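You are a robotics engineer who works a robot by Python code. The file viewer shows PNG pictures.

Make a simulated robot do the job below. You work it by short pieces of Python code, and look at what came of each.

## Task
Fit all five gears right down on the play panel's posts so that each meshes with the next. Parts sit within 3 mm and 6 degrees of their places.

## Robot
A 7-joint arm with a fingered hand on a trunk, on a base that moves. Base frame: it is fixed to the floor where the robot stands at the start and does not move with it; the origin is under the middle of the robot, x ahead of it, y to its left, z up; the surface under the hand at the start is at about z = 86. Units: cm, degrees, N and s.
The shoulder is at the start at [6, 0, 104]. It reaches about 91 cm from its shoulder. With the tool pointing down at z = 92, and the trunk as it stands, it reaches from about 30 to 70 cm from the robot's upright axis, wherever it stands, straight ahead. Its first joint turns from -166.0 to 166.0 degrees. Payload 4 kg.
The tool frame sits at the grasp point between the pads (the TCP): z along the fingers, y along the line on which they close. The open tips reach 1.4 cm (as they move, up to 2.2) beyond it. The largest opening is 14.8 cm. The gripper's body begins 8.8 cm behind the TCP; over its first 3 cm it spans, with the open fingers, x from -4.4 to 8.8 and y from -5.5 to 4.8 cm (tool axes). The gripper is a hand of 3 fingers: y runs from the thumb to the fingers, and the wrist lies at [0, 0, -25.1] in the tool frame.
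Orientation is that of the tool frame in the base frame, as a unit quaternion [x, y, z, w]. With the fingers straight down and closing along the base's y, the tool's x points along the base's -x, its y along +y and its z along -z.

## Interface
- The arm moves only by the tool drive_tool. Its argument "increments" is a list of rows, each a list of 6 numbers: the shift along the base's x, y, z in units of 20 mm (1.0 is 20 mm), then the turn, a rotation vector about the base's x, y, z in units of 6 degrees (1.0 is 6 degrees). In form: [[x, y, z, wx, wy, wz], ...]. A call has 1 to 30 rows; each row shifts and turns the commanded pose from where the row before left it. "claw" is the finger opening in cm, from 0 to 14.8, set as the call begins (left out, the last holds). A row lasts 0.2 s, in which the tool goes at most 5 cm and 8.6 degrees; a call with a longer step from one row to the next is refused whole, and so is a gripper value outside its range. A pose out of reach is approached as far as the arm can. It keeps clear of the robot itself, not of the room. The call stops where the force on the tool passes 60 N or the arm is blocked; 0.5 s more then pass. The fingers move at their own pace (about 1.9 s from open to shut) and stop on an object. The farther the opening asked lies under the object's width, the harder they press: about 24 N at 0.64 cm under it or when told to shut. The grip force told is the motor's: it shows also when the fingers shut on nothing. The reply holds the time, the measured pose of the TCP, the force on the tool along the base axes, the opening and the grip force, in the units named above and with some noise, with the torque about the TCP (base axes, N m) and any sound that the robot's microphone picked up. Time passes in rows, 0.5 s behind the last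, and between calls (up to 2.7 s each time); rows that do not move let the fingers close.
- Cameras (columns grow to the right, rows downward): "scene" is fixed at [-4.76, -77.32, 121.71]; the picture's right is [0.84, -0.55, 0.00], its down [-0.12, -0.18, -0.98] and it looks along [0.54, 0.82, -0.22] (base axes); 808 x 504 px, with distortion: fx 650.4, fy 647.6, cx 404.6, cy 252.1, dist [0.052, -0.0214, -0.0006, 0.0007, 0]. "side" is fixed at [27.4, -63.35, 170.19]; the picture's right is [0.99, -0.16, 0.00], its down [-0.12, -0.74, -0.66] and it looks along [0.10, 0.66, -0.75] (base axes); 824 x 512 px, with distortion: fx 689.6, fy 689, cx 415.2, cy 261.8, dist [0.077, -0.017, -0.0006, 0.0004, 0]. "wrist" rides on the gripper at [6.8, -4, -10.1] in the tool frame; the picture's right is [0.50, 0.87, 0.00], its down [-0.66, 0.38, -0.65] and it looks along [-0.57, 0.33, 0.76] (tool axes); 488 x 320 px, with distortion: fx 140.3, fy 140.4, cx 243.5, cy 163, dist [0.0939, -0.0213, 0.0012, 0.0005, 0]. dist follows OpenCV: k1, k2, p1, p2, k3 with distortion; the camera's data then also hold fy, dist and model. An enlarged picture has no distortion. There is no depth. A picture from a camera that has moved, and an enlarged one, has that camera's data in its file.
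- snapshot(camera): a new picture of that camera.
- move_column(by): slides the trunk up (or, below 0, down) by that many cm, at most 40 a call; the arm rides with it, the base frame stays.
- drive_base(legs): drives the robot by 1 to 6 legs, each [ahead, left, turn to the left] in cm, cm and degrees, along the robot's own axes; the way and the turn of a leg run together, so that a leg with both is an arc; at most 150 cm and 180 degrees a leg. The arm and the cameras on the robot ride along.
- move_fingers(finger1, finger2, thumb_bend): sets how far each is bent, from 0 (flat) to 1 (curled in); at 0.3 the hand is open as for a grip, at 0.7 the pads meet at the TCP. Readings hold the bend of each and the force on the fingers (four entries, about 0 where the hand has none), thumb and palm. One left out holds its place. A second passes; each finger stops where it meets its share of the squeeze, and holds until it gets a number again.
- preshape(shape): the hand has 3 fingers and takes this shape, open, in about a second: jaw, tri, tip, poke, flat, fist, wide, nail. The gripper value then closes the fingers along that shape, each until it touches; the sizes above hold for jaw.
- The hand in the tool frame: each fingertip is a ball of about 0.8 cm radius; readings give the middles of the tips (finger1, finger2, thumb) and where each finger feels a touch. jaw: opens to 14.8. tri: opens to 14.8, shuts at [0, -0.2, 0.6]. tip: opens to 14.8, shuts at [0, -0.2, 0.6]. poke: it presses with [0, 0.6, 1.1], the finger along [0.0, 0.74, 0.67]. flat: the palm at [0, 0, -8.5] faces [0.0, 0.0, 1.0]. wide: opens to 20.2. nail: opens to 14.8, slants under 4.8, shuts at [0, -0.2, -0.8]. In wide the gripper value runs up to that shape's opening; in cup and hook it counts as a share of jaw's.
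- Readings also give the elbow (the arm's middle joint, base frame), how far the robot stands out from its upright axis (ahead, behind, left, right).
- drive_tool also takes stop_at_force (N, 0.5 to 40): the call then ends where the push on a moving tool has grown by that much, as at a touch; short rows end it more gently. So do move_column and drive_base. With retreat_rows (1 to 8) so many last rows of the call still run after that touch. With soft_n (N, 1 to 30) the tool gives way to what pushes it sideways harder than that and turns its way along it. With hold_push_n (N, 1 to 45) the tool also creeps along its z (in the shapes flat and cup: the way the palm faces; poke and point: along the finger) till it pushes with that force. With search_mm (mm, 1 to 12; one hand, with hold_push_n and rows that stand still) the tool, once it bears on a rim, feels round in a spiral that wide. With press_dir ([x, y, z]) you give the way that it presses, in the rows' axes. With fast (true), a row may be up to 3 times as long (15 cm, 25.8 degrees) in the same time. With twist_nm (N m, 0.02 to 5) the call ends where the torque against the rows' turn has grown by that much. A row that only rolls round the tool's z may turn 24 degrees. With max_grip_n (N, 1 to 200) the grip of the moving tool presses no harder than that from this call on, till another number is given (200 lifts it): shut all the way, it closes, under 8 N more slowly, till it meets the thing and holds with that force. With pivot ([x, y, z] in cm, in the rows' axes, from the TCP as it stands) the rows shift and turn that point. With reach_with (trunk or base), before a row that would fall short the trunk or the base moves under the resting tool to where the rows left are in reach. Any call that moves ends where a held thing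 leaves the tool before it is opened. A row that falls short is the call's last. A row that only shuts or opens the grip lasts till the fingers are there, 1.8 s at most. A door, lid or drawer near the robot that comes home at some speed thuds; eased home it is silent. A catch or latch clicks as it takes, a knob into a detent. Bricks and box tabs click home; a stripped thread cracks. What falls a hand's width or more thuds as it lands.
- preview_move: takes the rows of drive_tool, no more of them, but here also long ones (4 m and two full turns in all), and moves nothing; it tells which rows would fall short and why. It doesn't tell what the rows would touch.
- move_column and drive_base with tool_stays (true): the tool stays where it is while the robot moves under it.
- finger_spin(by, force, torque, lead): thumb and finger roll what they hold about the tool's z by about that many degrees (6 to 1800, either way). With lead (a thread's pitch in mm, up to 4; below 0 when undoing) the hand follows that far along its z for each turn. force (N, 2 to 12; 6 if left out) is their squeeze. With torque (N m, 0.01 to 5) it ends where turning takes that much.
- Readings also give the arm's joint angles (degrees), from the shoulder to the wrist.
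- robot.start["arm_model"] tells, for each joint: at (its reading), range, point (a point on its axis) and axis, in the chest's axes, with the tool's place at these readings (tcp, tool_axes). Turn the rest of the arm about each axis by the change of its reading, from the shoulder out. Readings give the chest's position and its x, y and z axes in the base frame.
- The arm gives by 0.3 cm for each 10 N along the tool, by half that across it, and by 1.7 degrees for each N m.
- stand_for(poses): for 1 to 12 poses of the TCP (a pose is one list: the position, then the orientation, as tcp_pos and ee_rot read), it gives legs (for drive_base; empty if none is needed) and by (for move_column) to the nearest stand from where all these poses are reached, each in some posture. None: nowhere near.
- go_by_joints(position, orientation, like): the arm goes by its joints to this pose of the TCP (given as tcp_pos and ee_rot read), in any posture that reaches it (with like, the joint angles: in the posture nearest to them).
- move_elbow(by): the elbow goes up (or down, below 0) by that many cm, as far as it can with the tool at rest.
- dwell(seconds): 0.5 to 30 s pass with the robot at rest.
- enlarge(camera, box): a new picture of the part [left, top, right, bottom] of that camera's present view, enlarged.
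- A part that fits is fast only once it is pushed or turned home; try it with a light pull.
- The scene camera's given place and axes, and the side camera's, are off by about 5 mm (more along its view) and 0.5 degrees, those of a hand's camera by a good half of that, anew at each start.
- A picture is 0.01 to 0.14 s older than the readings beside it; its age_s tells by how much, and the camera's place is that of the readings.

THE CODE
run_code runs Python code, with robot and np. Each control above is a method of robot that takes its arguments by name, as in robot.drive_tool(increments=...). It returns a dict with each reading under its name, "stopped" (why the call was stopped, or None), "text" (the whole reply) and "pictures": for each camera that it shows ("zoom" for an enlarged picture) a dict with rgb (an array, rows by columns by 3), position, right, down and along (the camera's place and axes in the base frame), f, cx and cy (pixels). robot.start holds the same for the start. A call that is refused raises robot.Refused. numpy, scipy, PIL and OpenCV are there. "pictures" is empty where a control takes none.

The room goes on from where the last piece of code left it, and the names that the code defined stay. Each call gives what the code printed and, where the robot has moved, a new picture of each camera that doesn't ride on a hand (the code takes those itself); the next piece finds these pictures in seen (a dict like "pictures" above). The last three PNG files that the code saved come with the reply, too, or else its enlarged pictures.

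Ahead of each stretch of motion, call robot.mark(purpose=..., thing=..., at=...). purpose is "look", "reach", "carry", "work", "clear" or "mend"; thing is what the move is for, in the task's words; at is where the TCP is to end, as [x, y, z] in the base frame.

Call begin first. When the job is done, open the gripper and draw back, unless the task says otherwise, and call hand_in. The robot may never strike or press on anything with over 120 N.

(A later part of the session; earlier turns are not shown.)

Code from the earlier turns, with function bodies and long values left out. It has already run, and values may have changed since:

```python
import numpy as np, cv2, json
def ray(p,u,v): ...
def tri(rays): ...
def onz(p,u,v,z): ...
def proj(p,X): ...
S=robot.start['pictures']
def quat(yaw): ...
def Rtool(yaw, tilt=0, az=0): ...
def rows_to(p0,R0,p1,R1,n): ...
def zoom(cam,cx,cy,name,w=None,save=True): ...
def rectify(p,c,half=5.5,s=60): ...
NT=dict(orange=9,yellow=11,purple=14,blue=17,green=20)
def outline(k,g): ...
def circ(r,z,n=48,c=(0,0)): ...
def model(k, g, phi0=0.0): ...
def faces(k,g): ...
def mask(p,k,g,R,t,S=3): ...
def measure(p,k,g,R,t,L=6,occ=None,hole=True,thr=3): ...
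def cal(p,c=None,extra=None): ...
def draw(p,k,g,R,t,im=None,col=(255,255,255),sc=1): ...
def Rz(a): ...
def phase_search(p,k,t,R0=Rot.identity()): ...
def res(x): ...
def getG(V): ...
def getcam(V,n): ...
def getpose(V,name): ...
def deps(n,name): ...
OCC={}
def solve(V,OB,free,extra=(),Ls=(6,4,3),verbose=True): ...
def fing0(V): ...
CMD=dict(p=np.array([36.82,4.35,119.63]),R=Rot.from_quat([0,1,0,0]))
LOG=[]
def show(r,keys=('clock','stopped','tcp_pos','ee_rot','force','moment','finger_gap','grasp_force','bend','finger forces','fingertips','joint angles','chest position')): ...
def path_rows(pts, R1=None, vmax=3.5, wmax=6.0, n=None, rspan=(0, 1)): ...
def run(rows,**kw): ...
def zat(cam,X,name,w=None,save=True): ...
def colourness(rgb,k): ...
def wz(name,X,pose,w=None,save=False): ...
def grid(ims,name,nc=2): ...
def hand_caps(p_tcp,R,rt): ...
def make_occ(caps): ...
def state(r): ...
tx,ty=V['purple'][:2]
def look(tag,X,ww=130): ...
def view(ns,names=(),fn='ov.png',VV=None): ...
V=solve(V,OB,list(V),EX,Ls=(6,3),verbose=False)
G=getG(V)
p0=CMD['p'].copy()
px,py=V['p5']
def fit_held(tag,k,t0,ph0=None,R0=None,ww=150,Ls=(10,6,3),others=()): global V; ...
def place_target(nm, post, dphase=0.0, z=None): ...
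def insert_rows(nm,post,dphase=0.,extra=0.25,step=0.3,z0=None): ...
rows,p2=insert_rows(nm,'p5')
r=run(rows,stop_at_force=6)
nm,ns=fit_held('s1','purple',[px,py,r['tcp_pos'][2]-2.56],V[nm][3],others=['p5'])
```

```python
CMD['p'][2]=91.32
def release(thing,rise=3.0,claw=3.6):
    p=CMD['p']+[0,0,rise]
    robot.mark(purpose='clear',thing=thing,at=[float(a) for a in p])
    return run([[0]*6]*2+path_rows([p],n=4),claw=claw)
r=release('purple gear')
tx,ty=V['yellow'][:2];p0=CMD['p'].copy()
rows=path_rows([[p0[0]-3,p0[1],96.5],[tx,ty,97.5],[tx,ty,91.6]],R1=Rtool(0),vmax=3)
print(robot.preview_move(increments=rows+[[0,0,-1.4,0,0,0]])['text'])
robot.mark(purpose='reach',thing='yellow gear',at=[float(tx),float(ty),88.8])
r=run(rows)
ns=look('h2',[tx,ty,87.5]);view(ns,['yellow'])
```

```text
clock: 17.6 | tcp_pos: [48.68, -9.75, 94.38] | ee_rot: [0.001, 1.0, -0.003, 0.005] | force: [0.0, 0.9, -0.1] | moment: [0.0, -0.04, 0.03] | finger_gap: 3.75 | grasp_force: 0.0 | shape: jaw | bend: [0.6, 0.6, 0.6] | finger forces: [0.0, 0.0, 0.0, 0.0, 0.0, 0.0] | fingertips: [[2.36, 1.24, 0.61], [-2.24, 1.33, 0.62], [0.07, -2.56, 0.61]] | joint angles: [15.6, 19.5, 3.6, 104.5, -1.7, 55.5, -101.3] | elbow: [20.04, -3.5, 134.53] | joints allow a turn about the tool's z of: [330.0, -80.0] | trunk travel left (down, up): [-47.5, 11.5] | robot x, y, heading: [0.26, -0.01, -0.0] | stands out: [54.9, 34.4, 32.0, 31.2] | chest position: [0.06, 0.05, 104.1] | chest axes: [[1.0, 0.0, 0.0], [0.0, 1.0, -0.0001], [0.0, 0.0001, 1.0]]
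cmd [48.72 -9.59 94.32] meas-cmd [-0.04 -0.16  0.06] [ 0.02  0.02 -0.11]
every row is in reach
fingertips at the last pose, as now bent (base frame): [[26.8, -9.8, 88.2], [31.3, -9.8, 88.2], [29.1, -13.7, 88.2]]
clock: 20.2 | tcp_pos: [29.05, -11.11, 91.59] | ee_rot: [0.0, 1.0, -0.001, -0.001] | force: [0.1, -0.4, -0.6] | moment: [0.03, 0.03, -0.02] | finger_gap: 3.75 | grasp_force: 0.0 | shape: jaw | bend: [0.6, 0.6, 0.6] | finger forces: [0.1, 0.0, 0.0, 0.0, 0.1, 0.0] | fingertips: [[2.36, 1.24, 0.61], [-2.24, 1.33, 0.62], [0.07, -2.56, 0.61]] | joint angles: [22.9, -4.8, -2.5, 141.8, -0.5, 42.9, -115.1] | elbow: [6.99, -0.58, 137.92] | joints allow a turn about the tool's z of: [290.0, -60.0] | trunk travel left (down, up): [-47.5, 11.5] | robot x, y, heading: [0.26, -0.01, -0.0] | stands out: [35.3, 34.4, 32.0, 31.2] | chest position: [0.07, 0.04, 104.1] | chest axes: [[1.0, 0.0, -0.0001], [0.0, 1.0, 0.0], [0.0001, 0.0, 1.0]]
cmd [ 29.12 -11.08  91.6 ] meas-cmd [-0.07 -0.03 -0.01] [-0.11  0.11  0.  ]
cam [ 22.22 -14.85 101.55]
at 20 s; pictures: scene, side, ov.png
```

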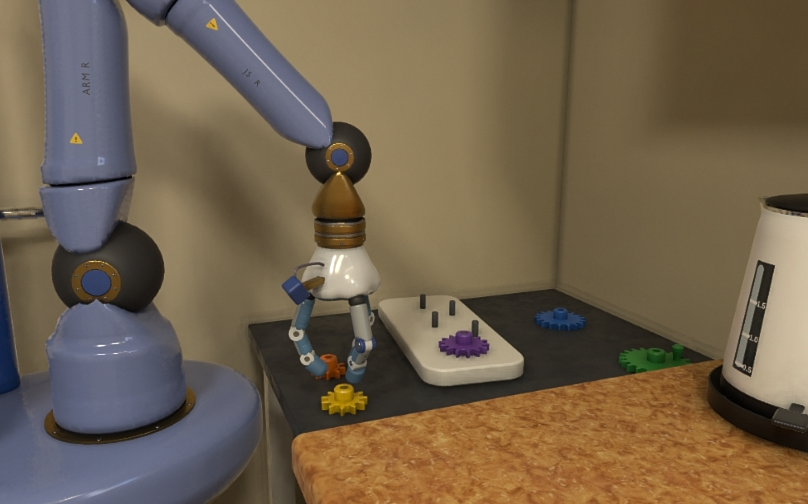

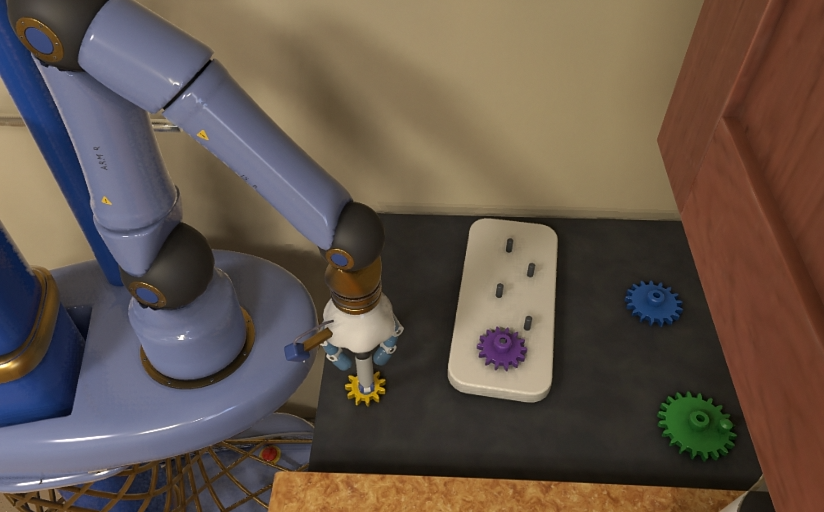

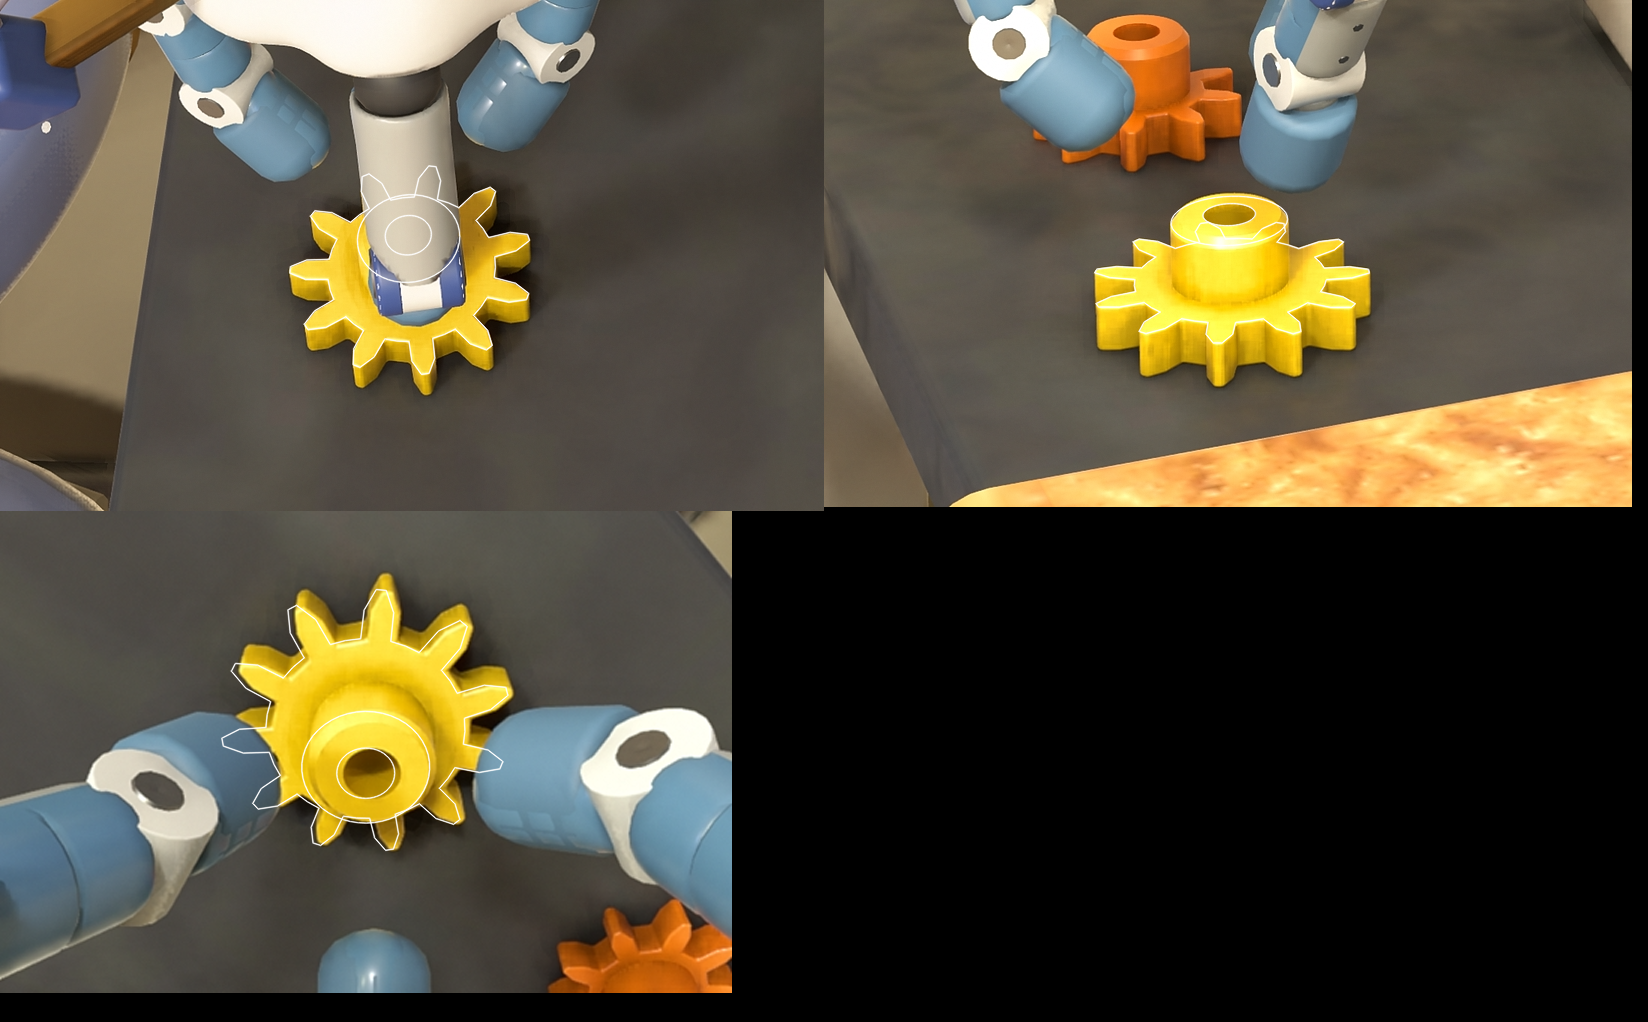

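```python
def fit_set(k,post,ph0,tag,show=True):
    global V
    X=np.array([*V[post],V['zp'][0]]);nm=k+'@'+tag
    oc=make_occ(hand_caps(*state(LOG[-1])));ns=[]
    for c in ('side','scene'):
        n=f'{c}_{k}_{tag}';zat(c,X+[0,0,.8],n,save=False);OCC[n]=oc;ns.append(n)
    V[nm]=np.array([*X,ph0,0,0.])
    V=solve(V,[(n,nm) for n in ns],[nm],Ls=(8,5,3),verbose=False)
    print(nm,'off',(V[nm][:3]-X).round(3),'phase',V[nm][3].round(2),'tilt',V[nm][4:].round(2))
    if show: view(ns,[nm])
    return nm
def mesh_phase(ka,pa,pha,kb,pb,near):
    # phase of gear kb on post pb that meshes with ka (phase pha) on pa, nearest to `near`
    d=V[pb]-V[pa];a=np.degrees(np.arctan2(d[1],d[0]));Ta,Tb=360/NT[ka],360/NT[kb]
    off=(pha-a+Ta/2)%Ta-Ta/2
    ph=a+180-off*NT[ka]/NT[kb]+Tb/2
    return near+(ph-near+Tb/2)%Tb-Tb/2
n_p=fit_set('purple','p5',10.9,'set1',show=False)
print('yellow wants',mesh_phase('purple','p5',V[n_p][3],'yellow','p4',V['yellow'][2]))
robot.mark(purpose='reach',thing='yellow gear',at=[float(tx),float(ty),88.8])
r=run(path_rows([[tx,ty,88.83]],n=6),stop_at_force=4)
if not r['stopped']:
    r=run([[0]*6]*4,claw=0,max_grip_n=14)
ns=look('g2',[tx,ty,87.5]);view(ns,['yellow'])
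```

```text
purple@set1 off [0.042 0.023 0.04 ] phase 10.93 tilt [-0.14  0.11]
yellow wants 1.2535204740390888
clock: 22.0 | tcp_pos: [28.8, -11.14, 88.92] | ee_rot: [0.0, 1.0, -0.001, -0.001] | force: [0.3, 0.1, -0.8] | moment: [0.0, 0.01, 0.01] | finger_gap: 3.75 | grasp_force: 0.0 | shape: jaw | bend: [0.6, 0.6, 0.6] | finger forces: [0.0, 0.0, 0.0, 0.1, 0.0, 0.0] | fingertips: [[2.36, 1.24, 0.61], [-2.24, 1.33, 0.62], [0.07, -2.56, 0.61]] | joint angles: [22.9, -0.6, -2.8, 143.9, -0.3, 36.7, -115.5] | elbow: [8.89, -1.62, 137.45] | joints allow a turn about the tool's z of: [280.0, -50.0] | trunk travel left (down, up): [-47.5, 11.5] | robot x, y, heading: [0.26, -0.01, -0.0] | stands out: [35.2, 34.4, 32.0, 31.2] | chest position: [0.06, 0.04, 104.1] | chest axes: [[1.0, 0.0, 0.0], [0.0, 1.0, 0.0], [0.0, 0.0, 1.0]]
cmd [ 29.12 -11.08  88.83] meas-cmd [-0.32 -0.06  0.09] [-0.11  0.11  0.  ]
clock: 23.9 | tcp_pos: [28.81, -11.14, 88.91] | ee_rot: [0.0, 1.0, -0.001, -0.001] | force: [0.1, 0.9, 0.2] | mean force: [0.08, 0.08, 0.25] | moment: [0.01, 0.01, 0.02] | finger_gap: 2.24 | grasp_force: 13.8 | shape: jaw | bend: [0.66, 0.66, 0.64] | finger forces: [11.7, 11.7, 0.0, 0.1, 11.8, 0.0] | fingertips: [[1.55, 0.89, 0.48], [-1.4, 0.77, 0.48], [0.02, -1.72, 0.54]] | touch: [[1.07, 0.43, 0.45], [-0.9, 0.52, 0.49], [0.14, -1.21, 0.43]] | joint angles: [22.9, -0.6, -2.8, 143.9, -0.4, 36.7, -115.5] | elbow: [8.89, -1.62, 137.45] | joints allow a turn about the tool's z of: [280.0, -50.0] | trunk travel left (down, up): [-47.5, 11.5] | robot x, y, heading: [0.26, -0.01, -0.0] | stands out: [34.7, 34.4, 32.0, 31.2] | chest position: [0.06, 0.04, 104.1] | chest axes: [[1.0, 0.0, 0.0], [0.0, 1.0, 0.0], [0.0, 0.0, 1.0]]
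cmd [ 29.12 -11.08  88.83] meas-cmd [-0.31 -0.06  0.08] [-0.11  0.11  0.  ]
cam [ 22.16 -15.03  98.91]
at 24 s; pictures: scene, side, ov.png
```

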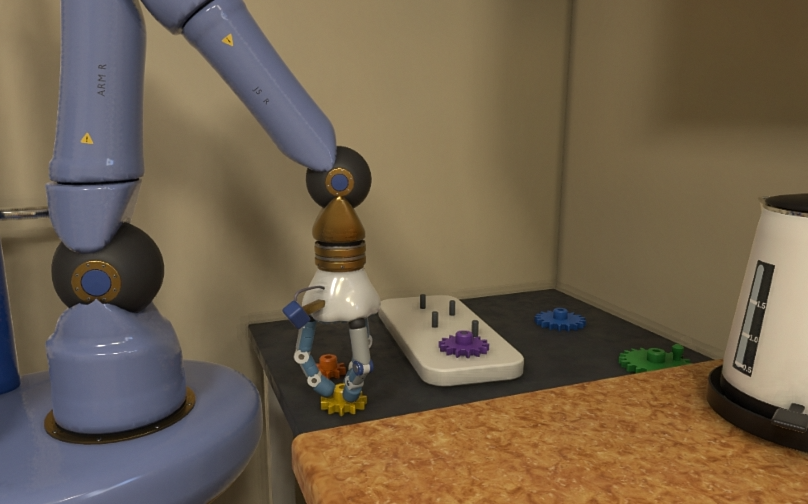

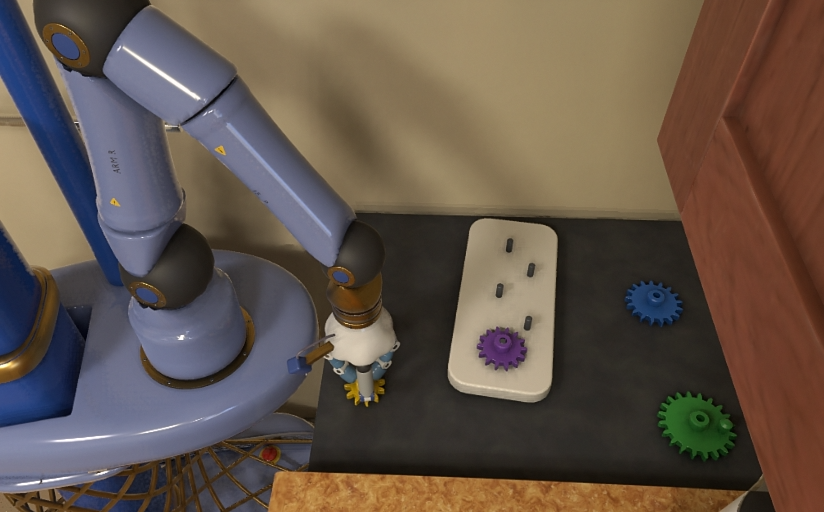

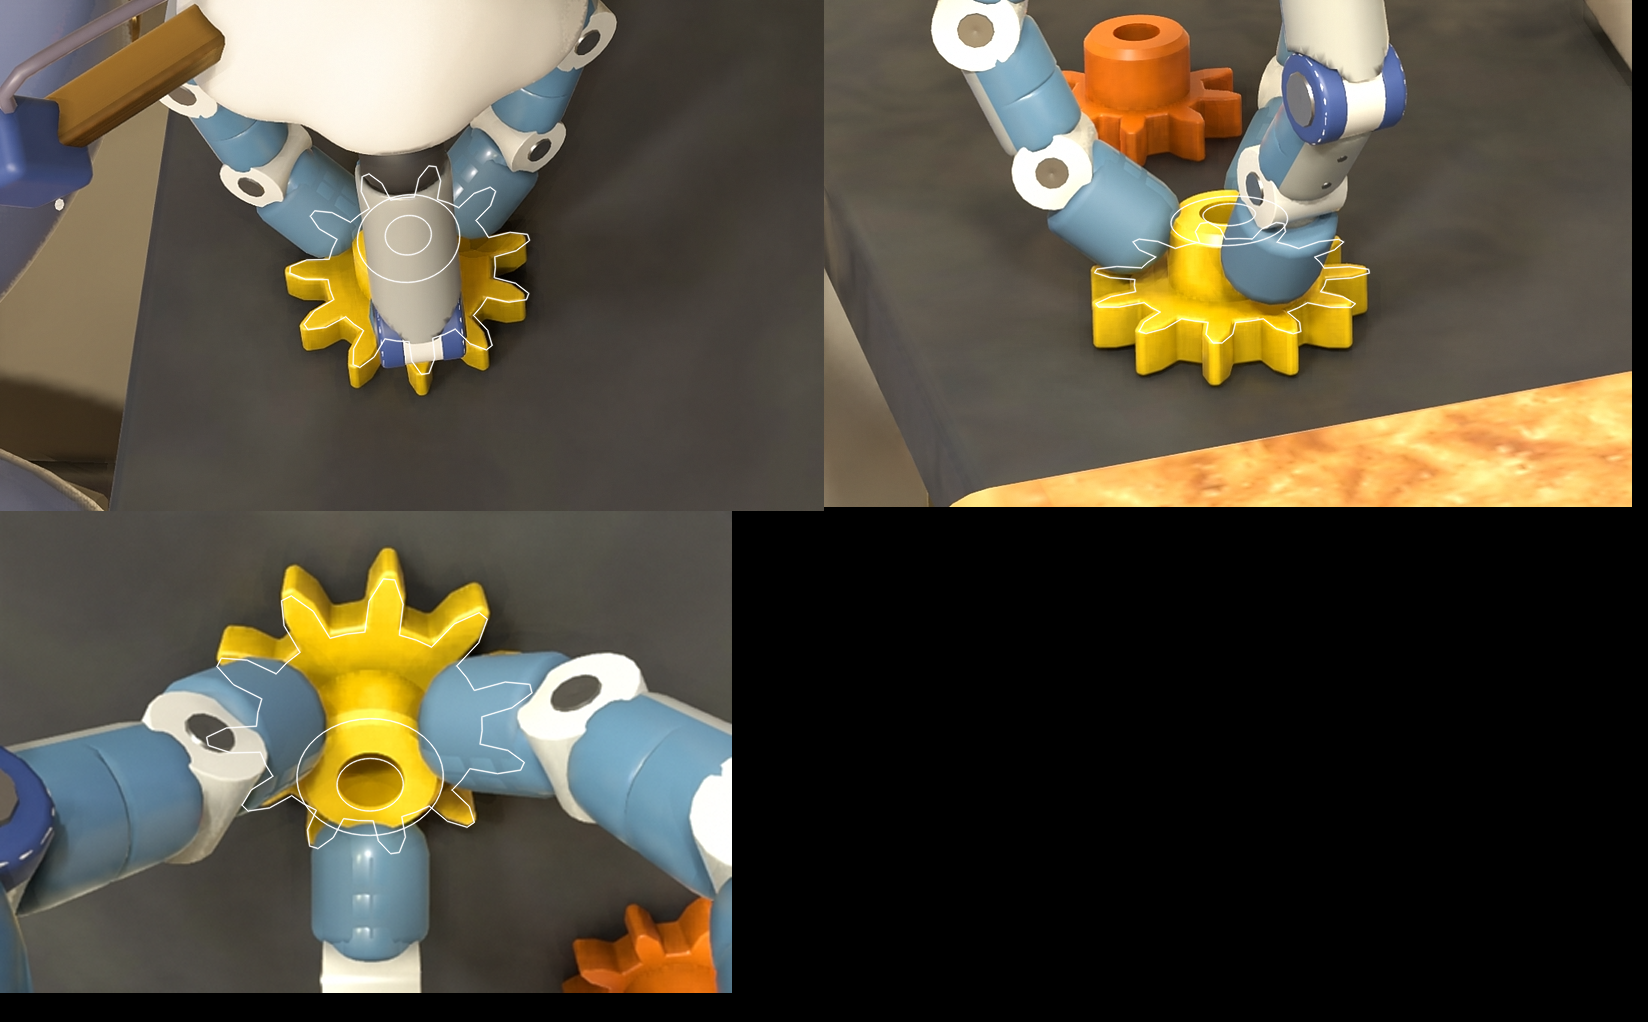

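```python
p0=CMD['p'].copy();px,py=V['p4']
want=mesh_phase('purple','p5',V[n_p][3],'yellow','p4',V['yellow'][2])
robot.mark(purpose='carry',thing='yellow gear',at=[float(px),float(py),91.5])
rows=path_rows([[p0[0],p0[1],96],[p0[0],p0[1],98],[px,py,98.5],[px,py,94.5]],R1=Rz(want-V['yellow'][2])*CMD['R'],vmax=3)+[[0]*6]*2
r=run(rows)
nm,ns=fit_held('c2','yellow',[px,py,94.5-2.75],want,others=['p4',n_p])
print('off post',V[nm][:2]-V['p4'],'above top',V[nm][2]-V['zp'][0]-G['ph'],'phase err',V[nm][3]-want)
```

```text
clock: 27.6 | tcp_pos: [53.2, -6.21, 94.56] | ee_rot: [0.058, 0.998, 0.002, 0.0] | force: [-0.3, -1.2, -0.6] | mean force: [-0.29, -0.21, -0.09] | moment: [0.01, -0.01, -0.01] | finger_gap: 2.24 | grasp_force: 13.8 | shape: jaw | bend: [0.66, 0.66, 0.64] | finger forces: [11.8, 10.1, 0.0, 0.0, 12.7, 0.0] | fingertips: [[1.47, 0.87, 0.45], [-1.4, 0.77, 0.48], [-0.04, -1.81, 0.55]] | touch: [[1.1, 0.38, 0.51], [-0.9, 0.44, 0.49], [0.1, -1.36, 0.5]] | joint angles: [11.3, 25.9, 4.7, 94.4, -2.2, 59.9, -89.2] | elbow: [23.49, -3.25, 132.57] | joints allow a turn about the tool's z of: [310.0, -130.0] | trunk travel left (down, up): [-47.5, 11.5] | robot x, y, heading: [0.26, -0.01, -0.0] | stands out: [59.1, 34.4, 32.0, 31.2] | chest position: [0.06, 0.05, 104.1] | chest axes: [[1.0, 0.0, 0.0], [0.0, 1.0, -0.0001], [0.0, 0.0001, 1.0]]
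cmd [53.35 -6.31 94.5 ] meas-cmd [-0.15  0.1   0.06] [ 0.23 -0.01  0.3 ]
cam [ 46.06  -9.36 104.6 ]
side_c2/yellow@c2 88/94 0.24; scene_c2/yellow@c2 85/85 0.23; w_c2/yellow@c2 100/102 0.17
yellow@c2 [53.311 -6.229 91.767  2.576  1.307 -0.667] [0.   0.01 0.01 0.1  0.14 0.13]
pose_c2 [-0.006  0.009 -0.013 -0.027 -0.02   0.016] [0.09 0.09 0.09 0.02 0.02 0.02]
off post [-0.03774194  0.08231144] above top 0.5857202577398466 phase err 1.3225095004272713
at 28 s; pictures: scene, side, ov.png
```

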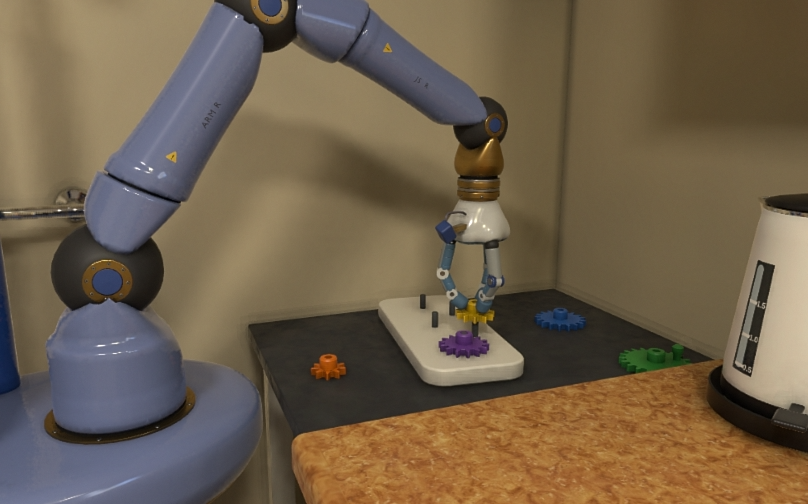

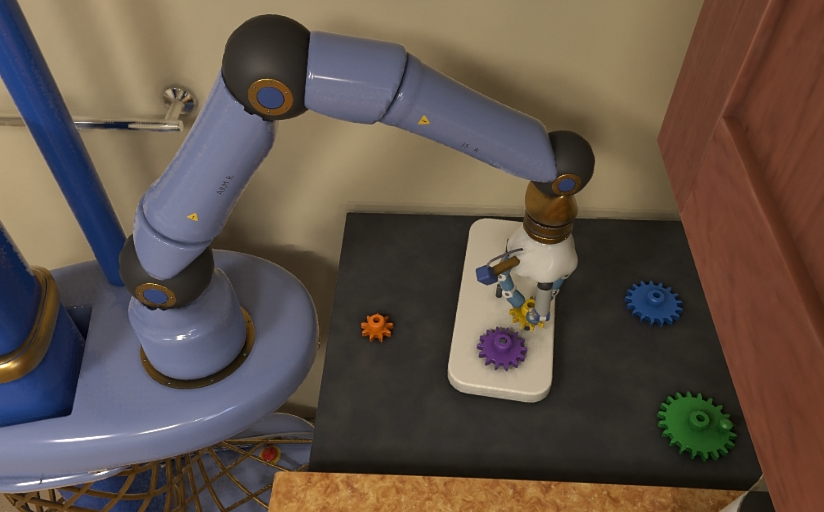

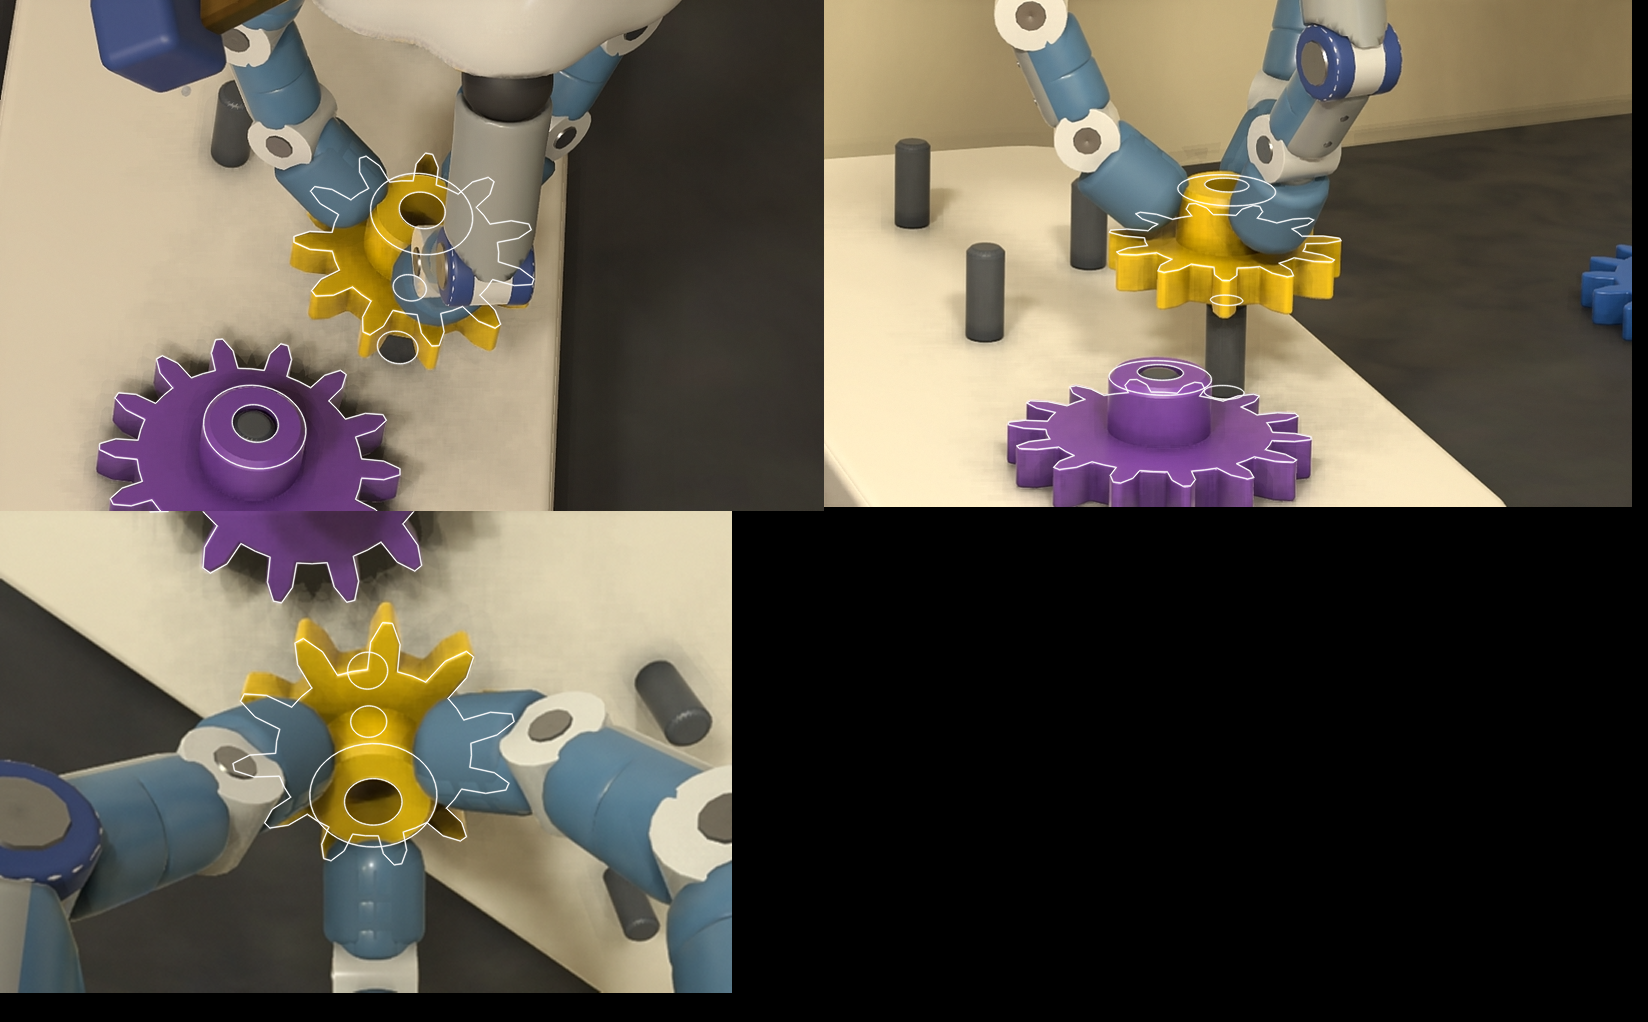

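```python
rows,p2=insert_rows(nm,'p4',dphase=want-V[nm][3])
dz=r['tcp_pos'][2]-V[nm][2]
robot.mark(purpose='carry',thing='yellow gear',at=[float(a) for a in p2])
r=run(rows,stop_at_force=6)
nm,ns=fit_held('s2','yellow',[px,py,r['tcp_pos'][2]-dz],want,others=['p4',n_p])
print('off post',V[nm][:2]-V['p4'],'above panel',V[nm][2]-V['zp'][0])
```

```text
clock: 30.2 | tcp_pos: [53.29, -6.32, 91.56] | ee_rot: [0.072, 0.997, -0.012, -0.003] | force: [0.4, 0.2, 5.5] | moment: [-0.02, 0.01, -0.04] | finger_gap: 2.17 | grasp_force: 14.3 | shape: jaw | bend: [0.66, 0.66, 0.64] | finger forces: [12.6, 10.9, 0.0, 0.1, 13.6, 0.1] | fingertips: [[1.47, 0.87, 0.45], [-1.4, 0.77, 0.48], [-0.02, -1.72, 0.52]] | touch: [[1.13, 0.43, 0.5], [-0.89, 0.48, 0.48], [0.12, -1.34, 0.46]] | joint angles: [9.9, 28.3, 3.9, 96.2, -3.9, 55.8, -86.0] | elbow: [25.11, -3.09, 131.74] | joints allow a turn about the tool's z of: [310.0, -130.0] | trunk travel left (down, up): [-47.5, 11.5] | robot x, y, heading: [0.26, -0.01, -0.0] | stands out: [59.2, 34.4, 32.0, 31.2] | chest position: [0.03, 0.05, 104.11] | chest axes: [[1.0, 0.0, 0.0003], [0.0, 1.0, -0.0001], [-0.0003, 0.0001, 1.0]]
cmd [53.42 -6.33 91.28] meas-cmd [-0.13  0.01  0.28] [-0.06 -0.25  0.01]
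cam [ 46.11  -9.04 101.77]
side_s2/yellow@s2 82/96 0.26; scene_s2/yellow@s2 48/89 0.11; w_s2/yellow@s2 98/102 0.32
yellow@s2 [53.348 -6.339 88.829  0.395  0.124 -0.149] [0.01 0.01 0.01 0.11 0.17 0.15]
pose_s2 [ 0.027  0.011  0.034 -0.052  0.05  -0.019] [0.09 0.09 0.09 0.02 0.02 0.03]
off post [-0.00076705 -0.0281196 ] above panel 0.032510401523850874
at 30 s; pictures: scene, side, ov.png
```

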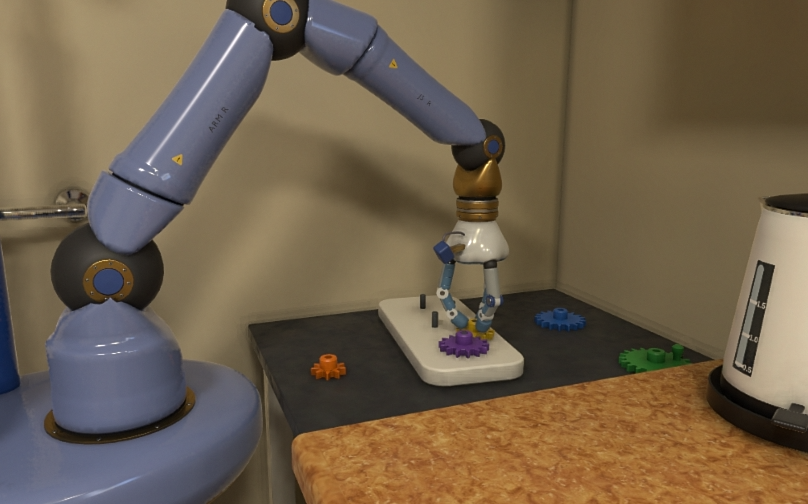

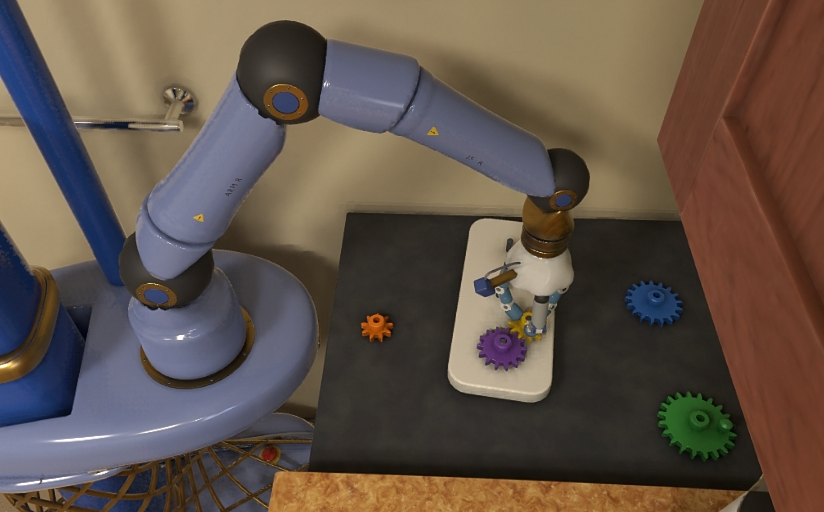

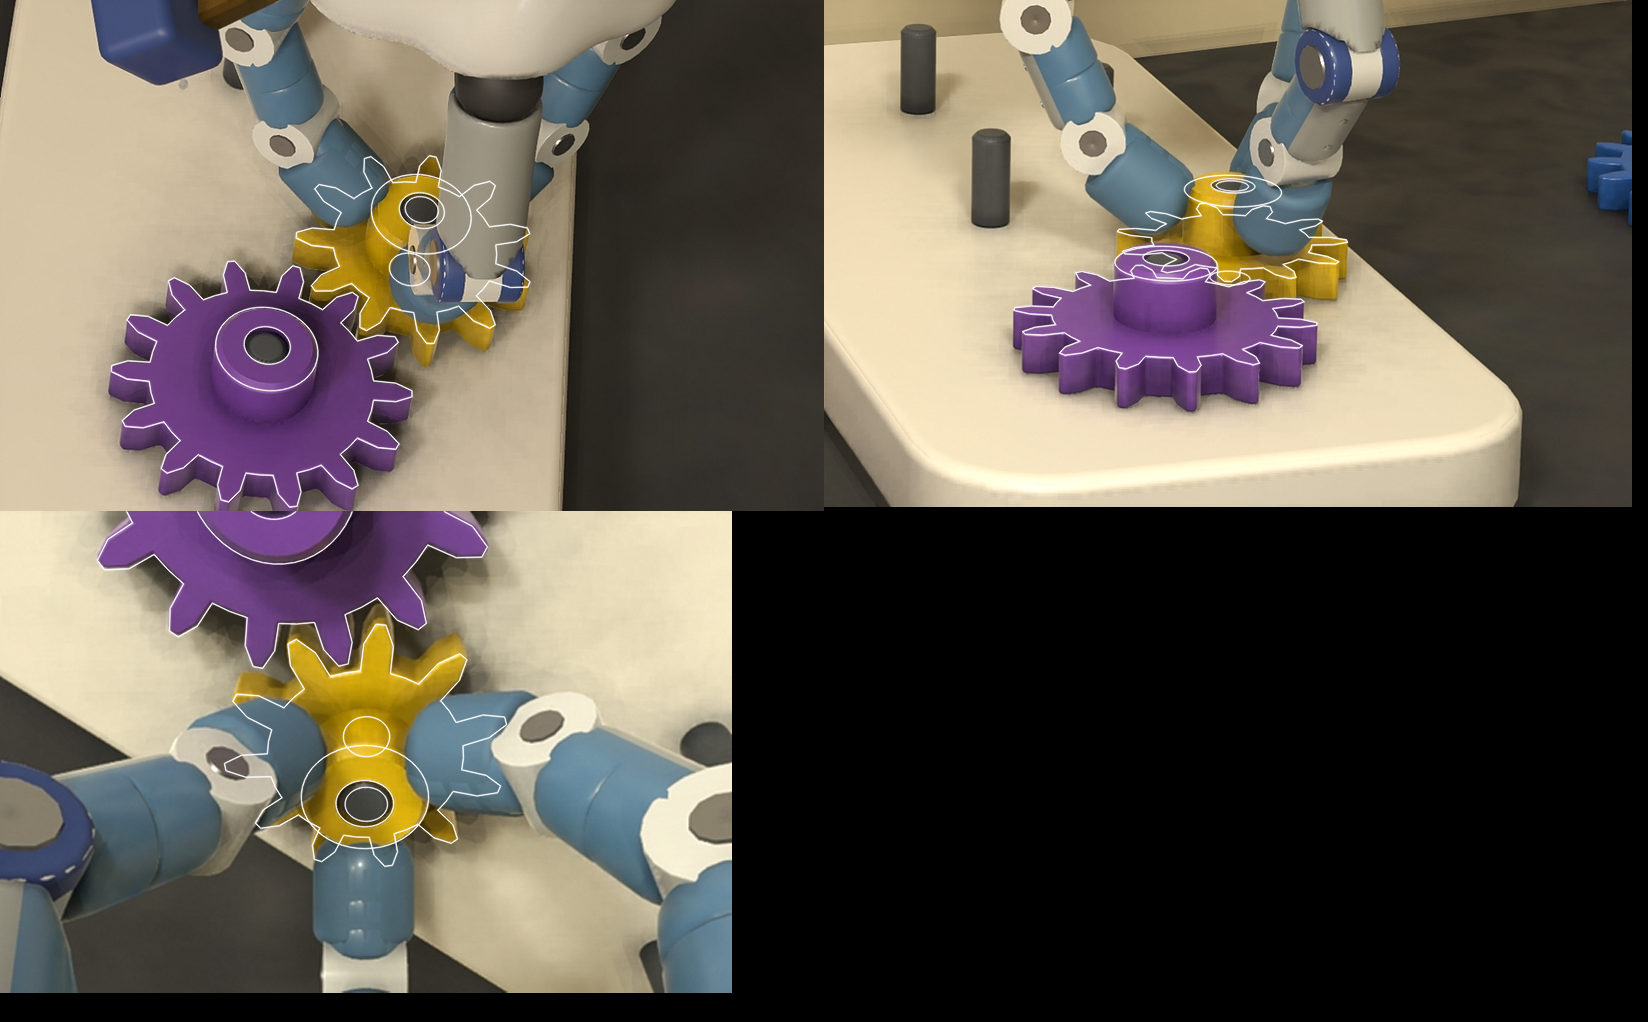

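```python
n_y=nm
Xk,e=tri([ray(getcam(V,'side_green'),588,236),ray(getcam(V,'scene_green'),540,191)]);d=Xk[:2]-V['green'][:2]
print('knob top',Xk.round(2),e,np.linalg.norm(d),np.degrees(np.arctan2(d[1],d[0])))
sc=dict(S['scene']);sc['cam']='scene';sc=cal(sc,V['cal_scene']);sd_=dict(S['side']);sd_['cam']='side';sd_=cal(sd_,V['cal_side'])
print('kettle base',onz(sc,708,400,91.5).round(1),onz(sc,800,445,91.5).round(1),onz(sd_,730,505,93).round(1))
SH=np.array([6.06,.05,104.1])
def lean_pose(xy,zc,tilt,yaw,az):
    R=Rtool(yaw,tilt,az);p=np.array([*xy,zc])-R.apply([0,0,.57])
    return p,R
def wdist(p,R): return np.linalg.norm(p-R.apply([0,0,25.1])-SH)
gx=V['green'][:2];azg=np.degrees(np.arctan2(gx[1]-SH[1],gx[0]-SH[0]));print(azg)
for tilt,zc in [(9,88.6),(10,88.6),(10.5,88.65),(11,88.65),(12,91.7),(13,91.7)]:
    p,R=lean_pose(gx,zc,tilt,4,azg)
    print(tilt,zc,p.round(2),wdist(p,R).round(2),robot.preview_move(increments=rows_to(CMD['p'],CMD['R'],p,R,1))['text'][:160])
```

```text
knob top [ 74.52 -25.    89.18] [0.010506653081687335, 0.010506653081669507] 3.030730951164496 -27.52123199701042
kettle base [ 57.2 -40.5  91.5] [ 55.7 -50.4  91.5] [ 67.8 -36.5  93. ]
-19.7732586072121
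9 88.6 [ 71.75 -23.57  89.16] 66.61 every row is in reach
fingertips at the last pose, as now bent (base frame): [[70.2, -22.9, 88.4], [73.1, -22.7, 88.8], [71.9, -25.3, 88.8]]
10 88.6 [ 71.74 -23.56  89.16] 66.17 every row is in reach
fingertips at the last pose, as now bent (base frame): [[70.2, -23.0, 88.4], [73.1, -22.7, 88.8], [71.9, -25.3, 88.8]]
10.5 88.65 [ 71.74 -23.56  89.21] 65.95 every row is in reach
fingertips at the last pose, as now bent (base frame): [[70.2, -23.0, 88.4], [73.1, -22.7, 88.9], [71.9, -25.3, 88.8]]
11 88.65 [ 71.73 -23.56  89.21] 65.73 every row is in reach
fingertips at the last pose, as now bent (base frame): [[70.2, -23.0, 88.4], [73.1, -22.7, 88.9], [71.9, -25.3, 88.9]]
12 91.7 [ 71.72 -23.56  92.26] 65.8 every row is in reach
fingertips at the last pose, as now bent (base frame): [[70.2, -23.0, 91.4], [73.1, -22.7, 92.0], [71.9, -25.3, 91.9]]
13 91.7 [ 71.72 -23.55  92.26] 65.35 every row is in reach
fingertips at the last pose, as now bent (base frame): [[70.2, -23.0, 91.4], [73.1, -22.7, 92.0], [71.9, -25.3, 91.9]]
at 30 s; pictures: scene, side
```

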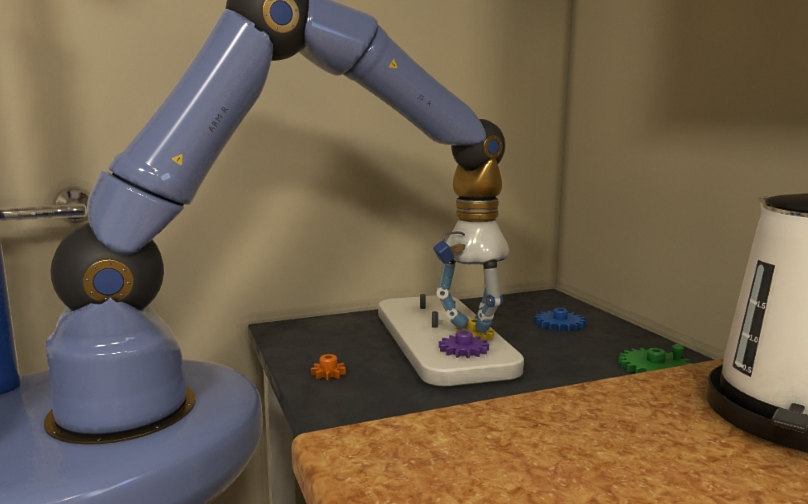

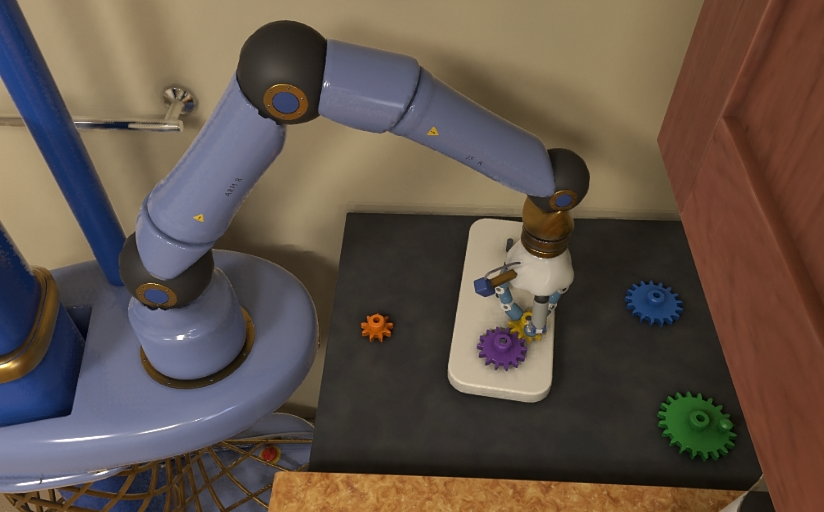

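```python
r=release('yellow gear',rise=3.2,claw=3.5)
ph,Rh=lean_pose(gx,91.6,12.5,4,azg);pg,Rg=lean_pose(gx,88.7,10.5,4,azg);p0=CMD['p'].copy()
rows=path_rows([[p0[0]+3,p0[1]-2,96.5],[ph[0]-2,ph[1]+1,95.5],ph],R1=Rh,vmax=2.8,rspan=(0,.8))
print(robot.preview_move(increments=rows)['text'])
robot.mark(purpose='reach',thing='green gear',at=[float(a) for a in pg])
r=run(rows+[[0]*6]*2)
ns=look('h3',[*gx,87.5],ww=160);view(ns,['green'])
```

```text
clock: 33.4 | tcp_pos: [53.37, -6.34, 94.54] | ee_rot: [0.072, 0.997, -0.012, -0.003] | force: [0.6, 0.8, -0.6] | moment: [0.03, -0.04, -0.01] | finger_gap: 3.59 | grasp_force: 0.0 | shape: jaw | bend: [0.61, 0.61, 0.6] | finger forces: [0.0, 0.0, 0.0, 0.0, 0.0, 0.0] | fingertips: [[2.13, 1.21, 0.6], [-2.07, 1.32, 0.52], [-0.01, -2.45, 0.64]] | joint angles: [10.0, 26.1, 4.1, 94.0, -3.7, 60.2, -86.2] | elbow: [23.92, -3.34, 132.39] | joints allow a turn about the tool's z of: [310.0, -130.0] | trunk travel left (down, up): [-47.5, 11.5] | robot x, y, heading: [0.26, -0.01, -0.0] | stands out: [59.8, 34.4, 32.0, 31.2] | chest position: [0.06, 0.05, 104.1] | chest axes: [[1.0, 0.0, 0.0], [0.0, 1.0, -0.0001], [0.0, 0.0001, 1.0]]
cmd [53.42 -6.33 94.48] meas-cmd [-0.05 -0.01  0.06] [-0.06 -0.25  0.01]
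every row is in reach
fingertips at the last pose, as now bent (base frame): [[69.5, -22.6, 91.0], [73.7, -22.2, 91.9], [71.9, -26.1, 91.8]]
clock: 36.7 | tcp_pos: [71.72, -23.6, 92.02] | ee_rot: [-0.035, 0.993, -0.041, 0.101] | force: [0.3, -0.2, 0.3] | mean force: [0.3, 0.26, -0.67] | moment: [0.02, 0.01, 0.0] | finger_gap: 3.59 | grasp_force: 0.0 | shape: jaw | bend: [0.61, 0.61, 0.6] | finger forces: [0.0, 0.0, 0.1, 0.1, 0.0, 0.0] | fingertips: [[2.13, 1.21, 0.6], [-2.07, 1.32, 0.52], [-0.01, -2.45, 0.64]] | joint angles: [21.4, 63.7, 6.0, 31.2, -5.8, 72.7, -112.2] | elbow: [35.68, -11.47, 115.7] | joints allow a turn about the tool's z of: [290.0, -60.0] | trunk travel left (down, up): [-47.5, 11.5] | robot x, y, heading: [0.26, -0.01, -0.0] | stands out: [76.8, 34.4, 32.0, 31.2] | chest position: [0.07, 0.04, 104.1] | chest axes: [[1.0, 0.0, -0.0001], [0.0, 1.0, 0.0], [0.0001, 0.0, 1.0]]
cmd [ 71.72 -23.55  92.16] meas-cmd [-0.   -0.05 -0.14] [-0.08  0.01  0.03]
cam [ 63.12 -27.17 100.9 ]
at 37 s; pictures: scene, side, ov.png
```

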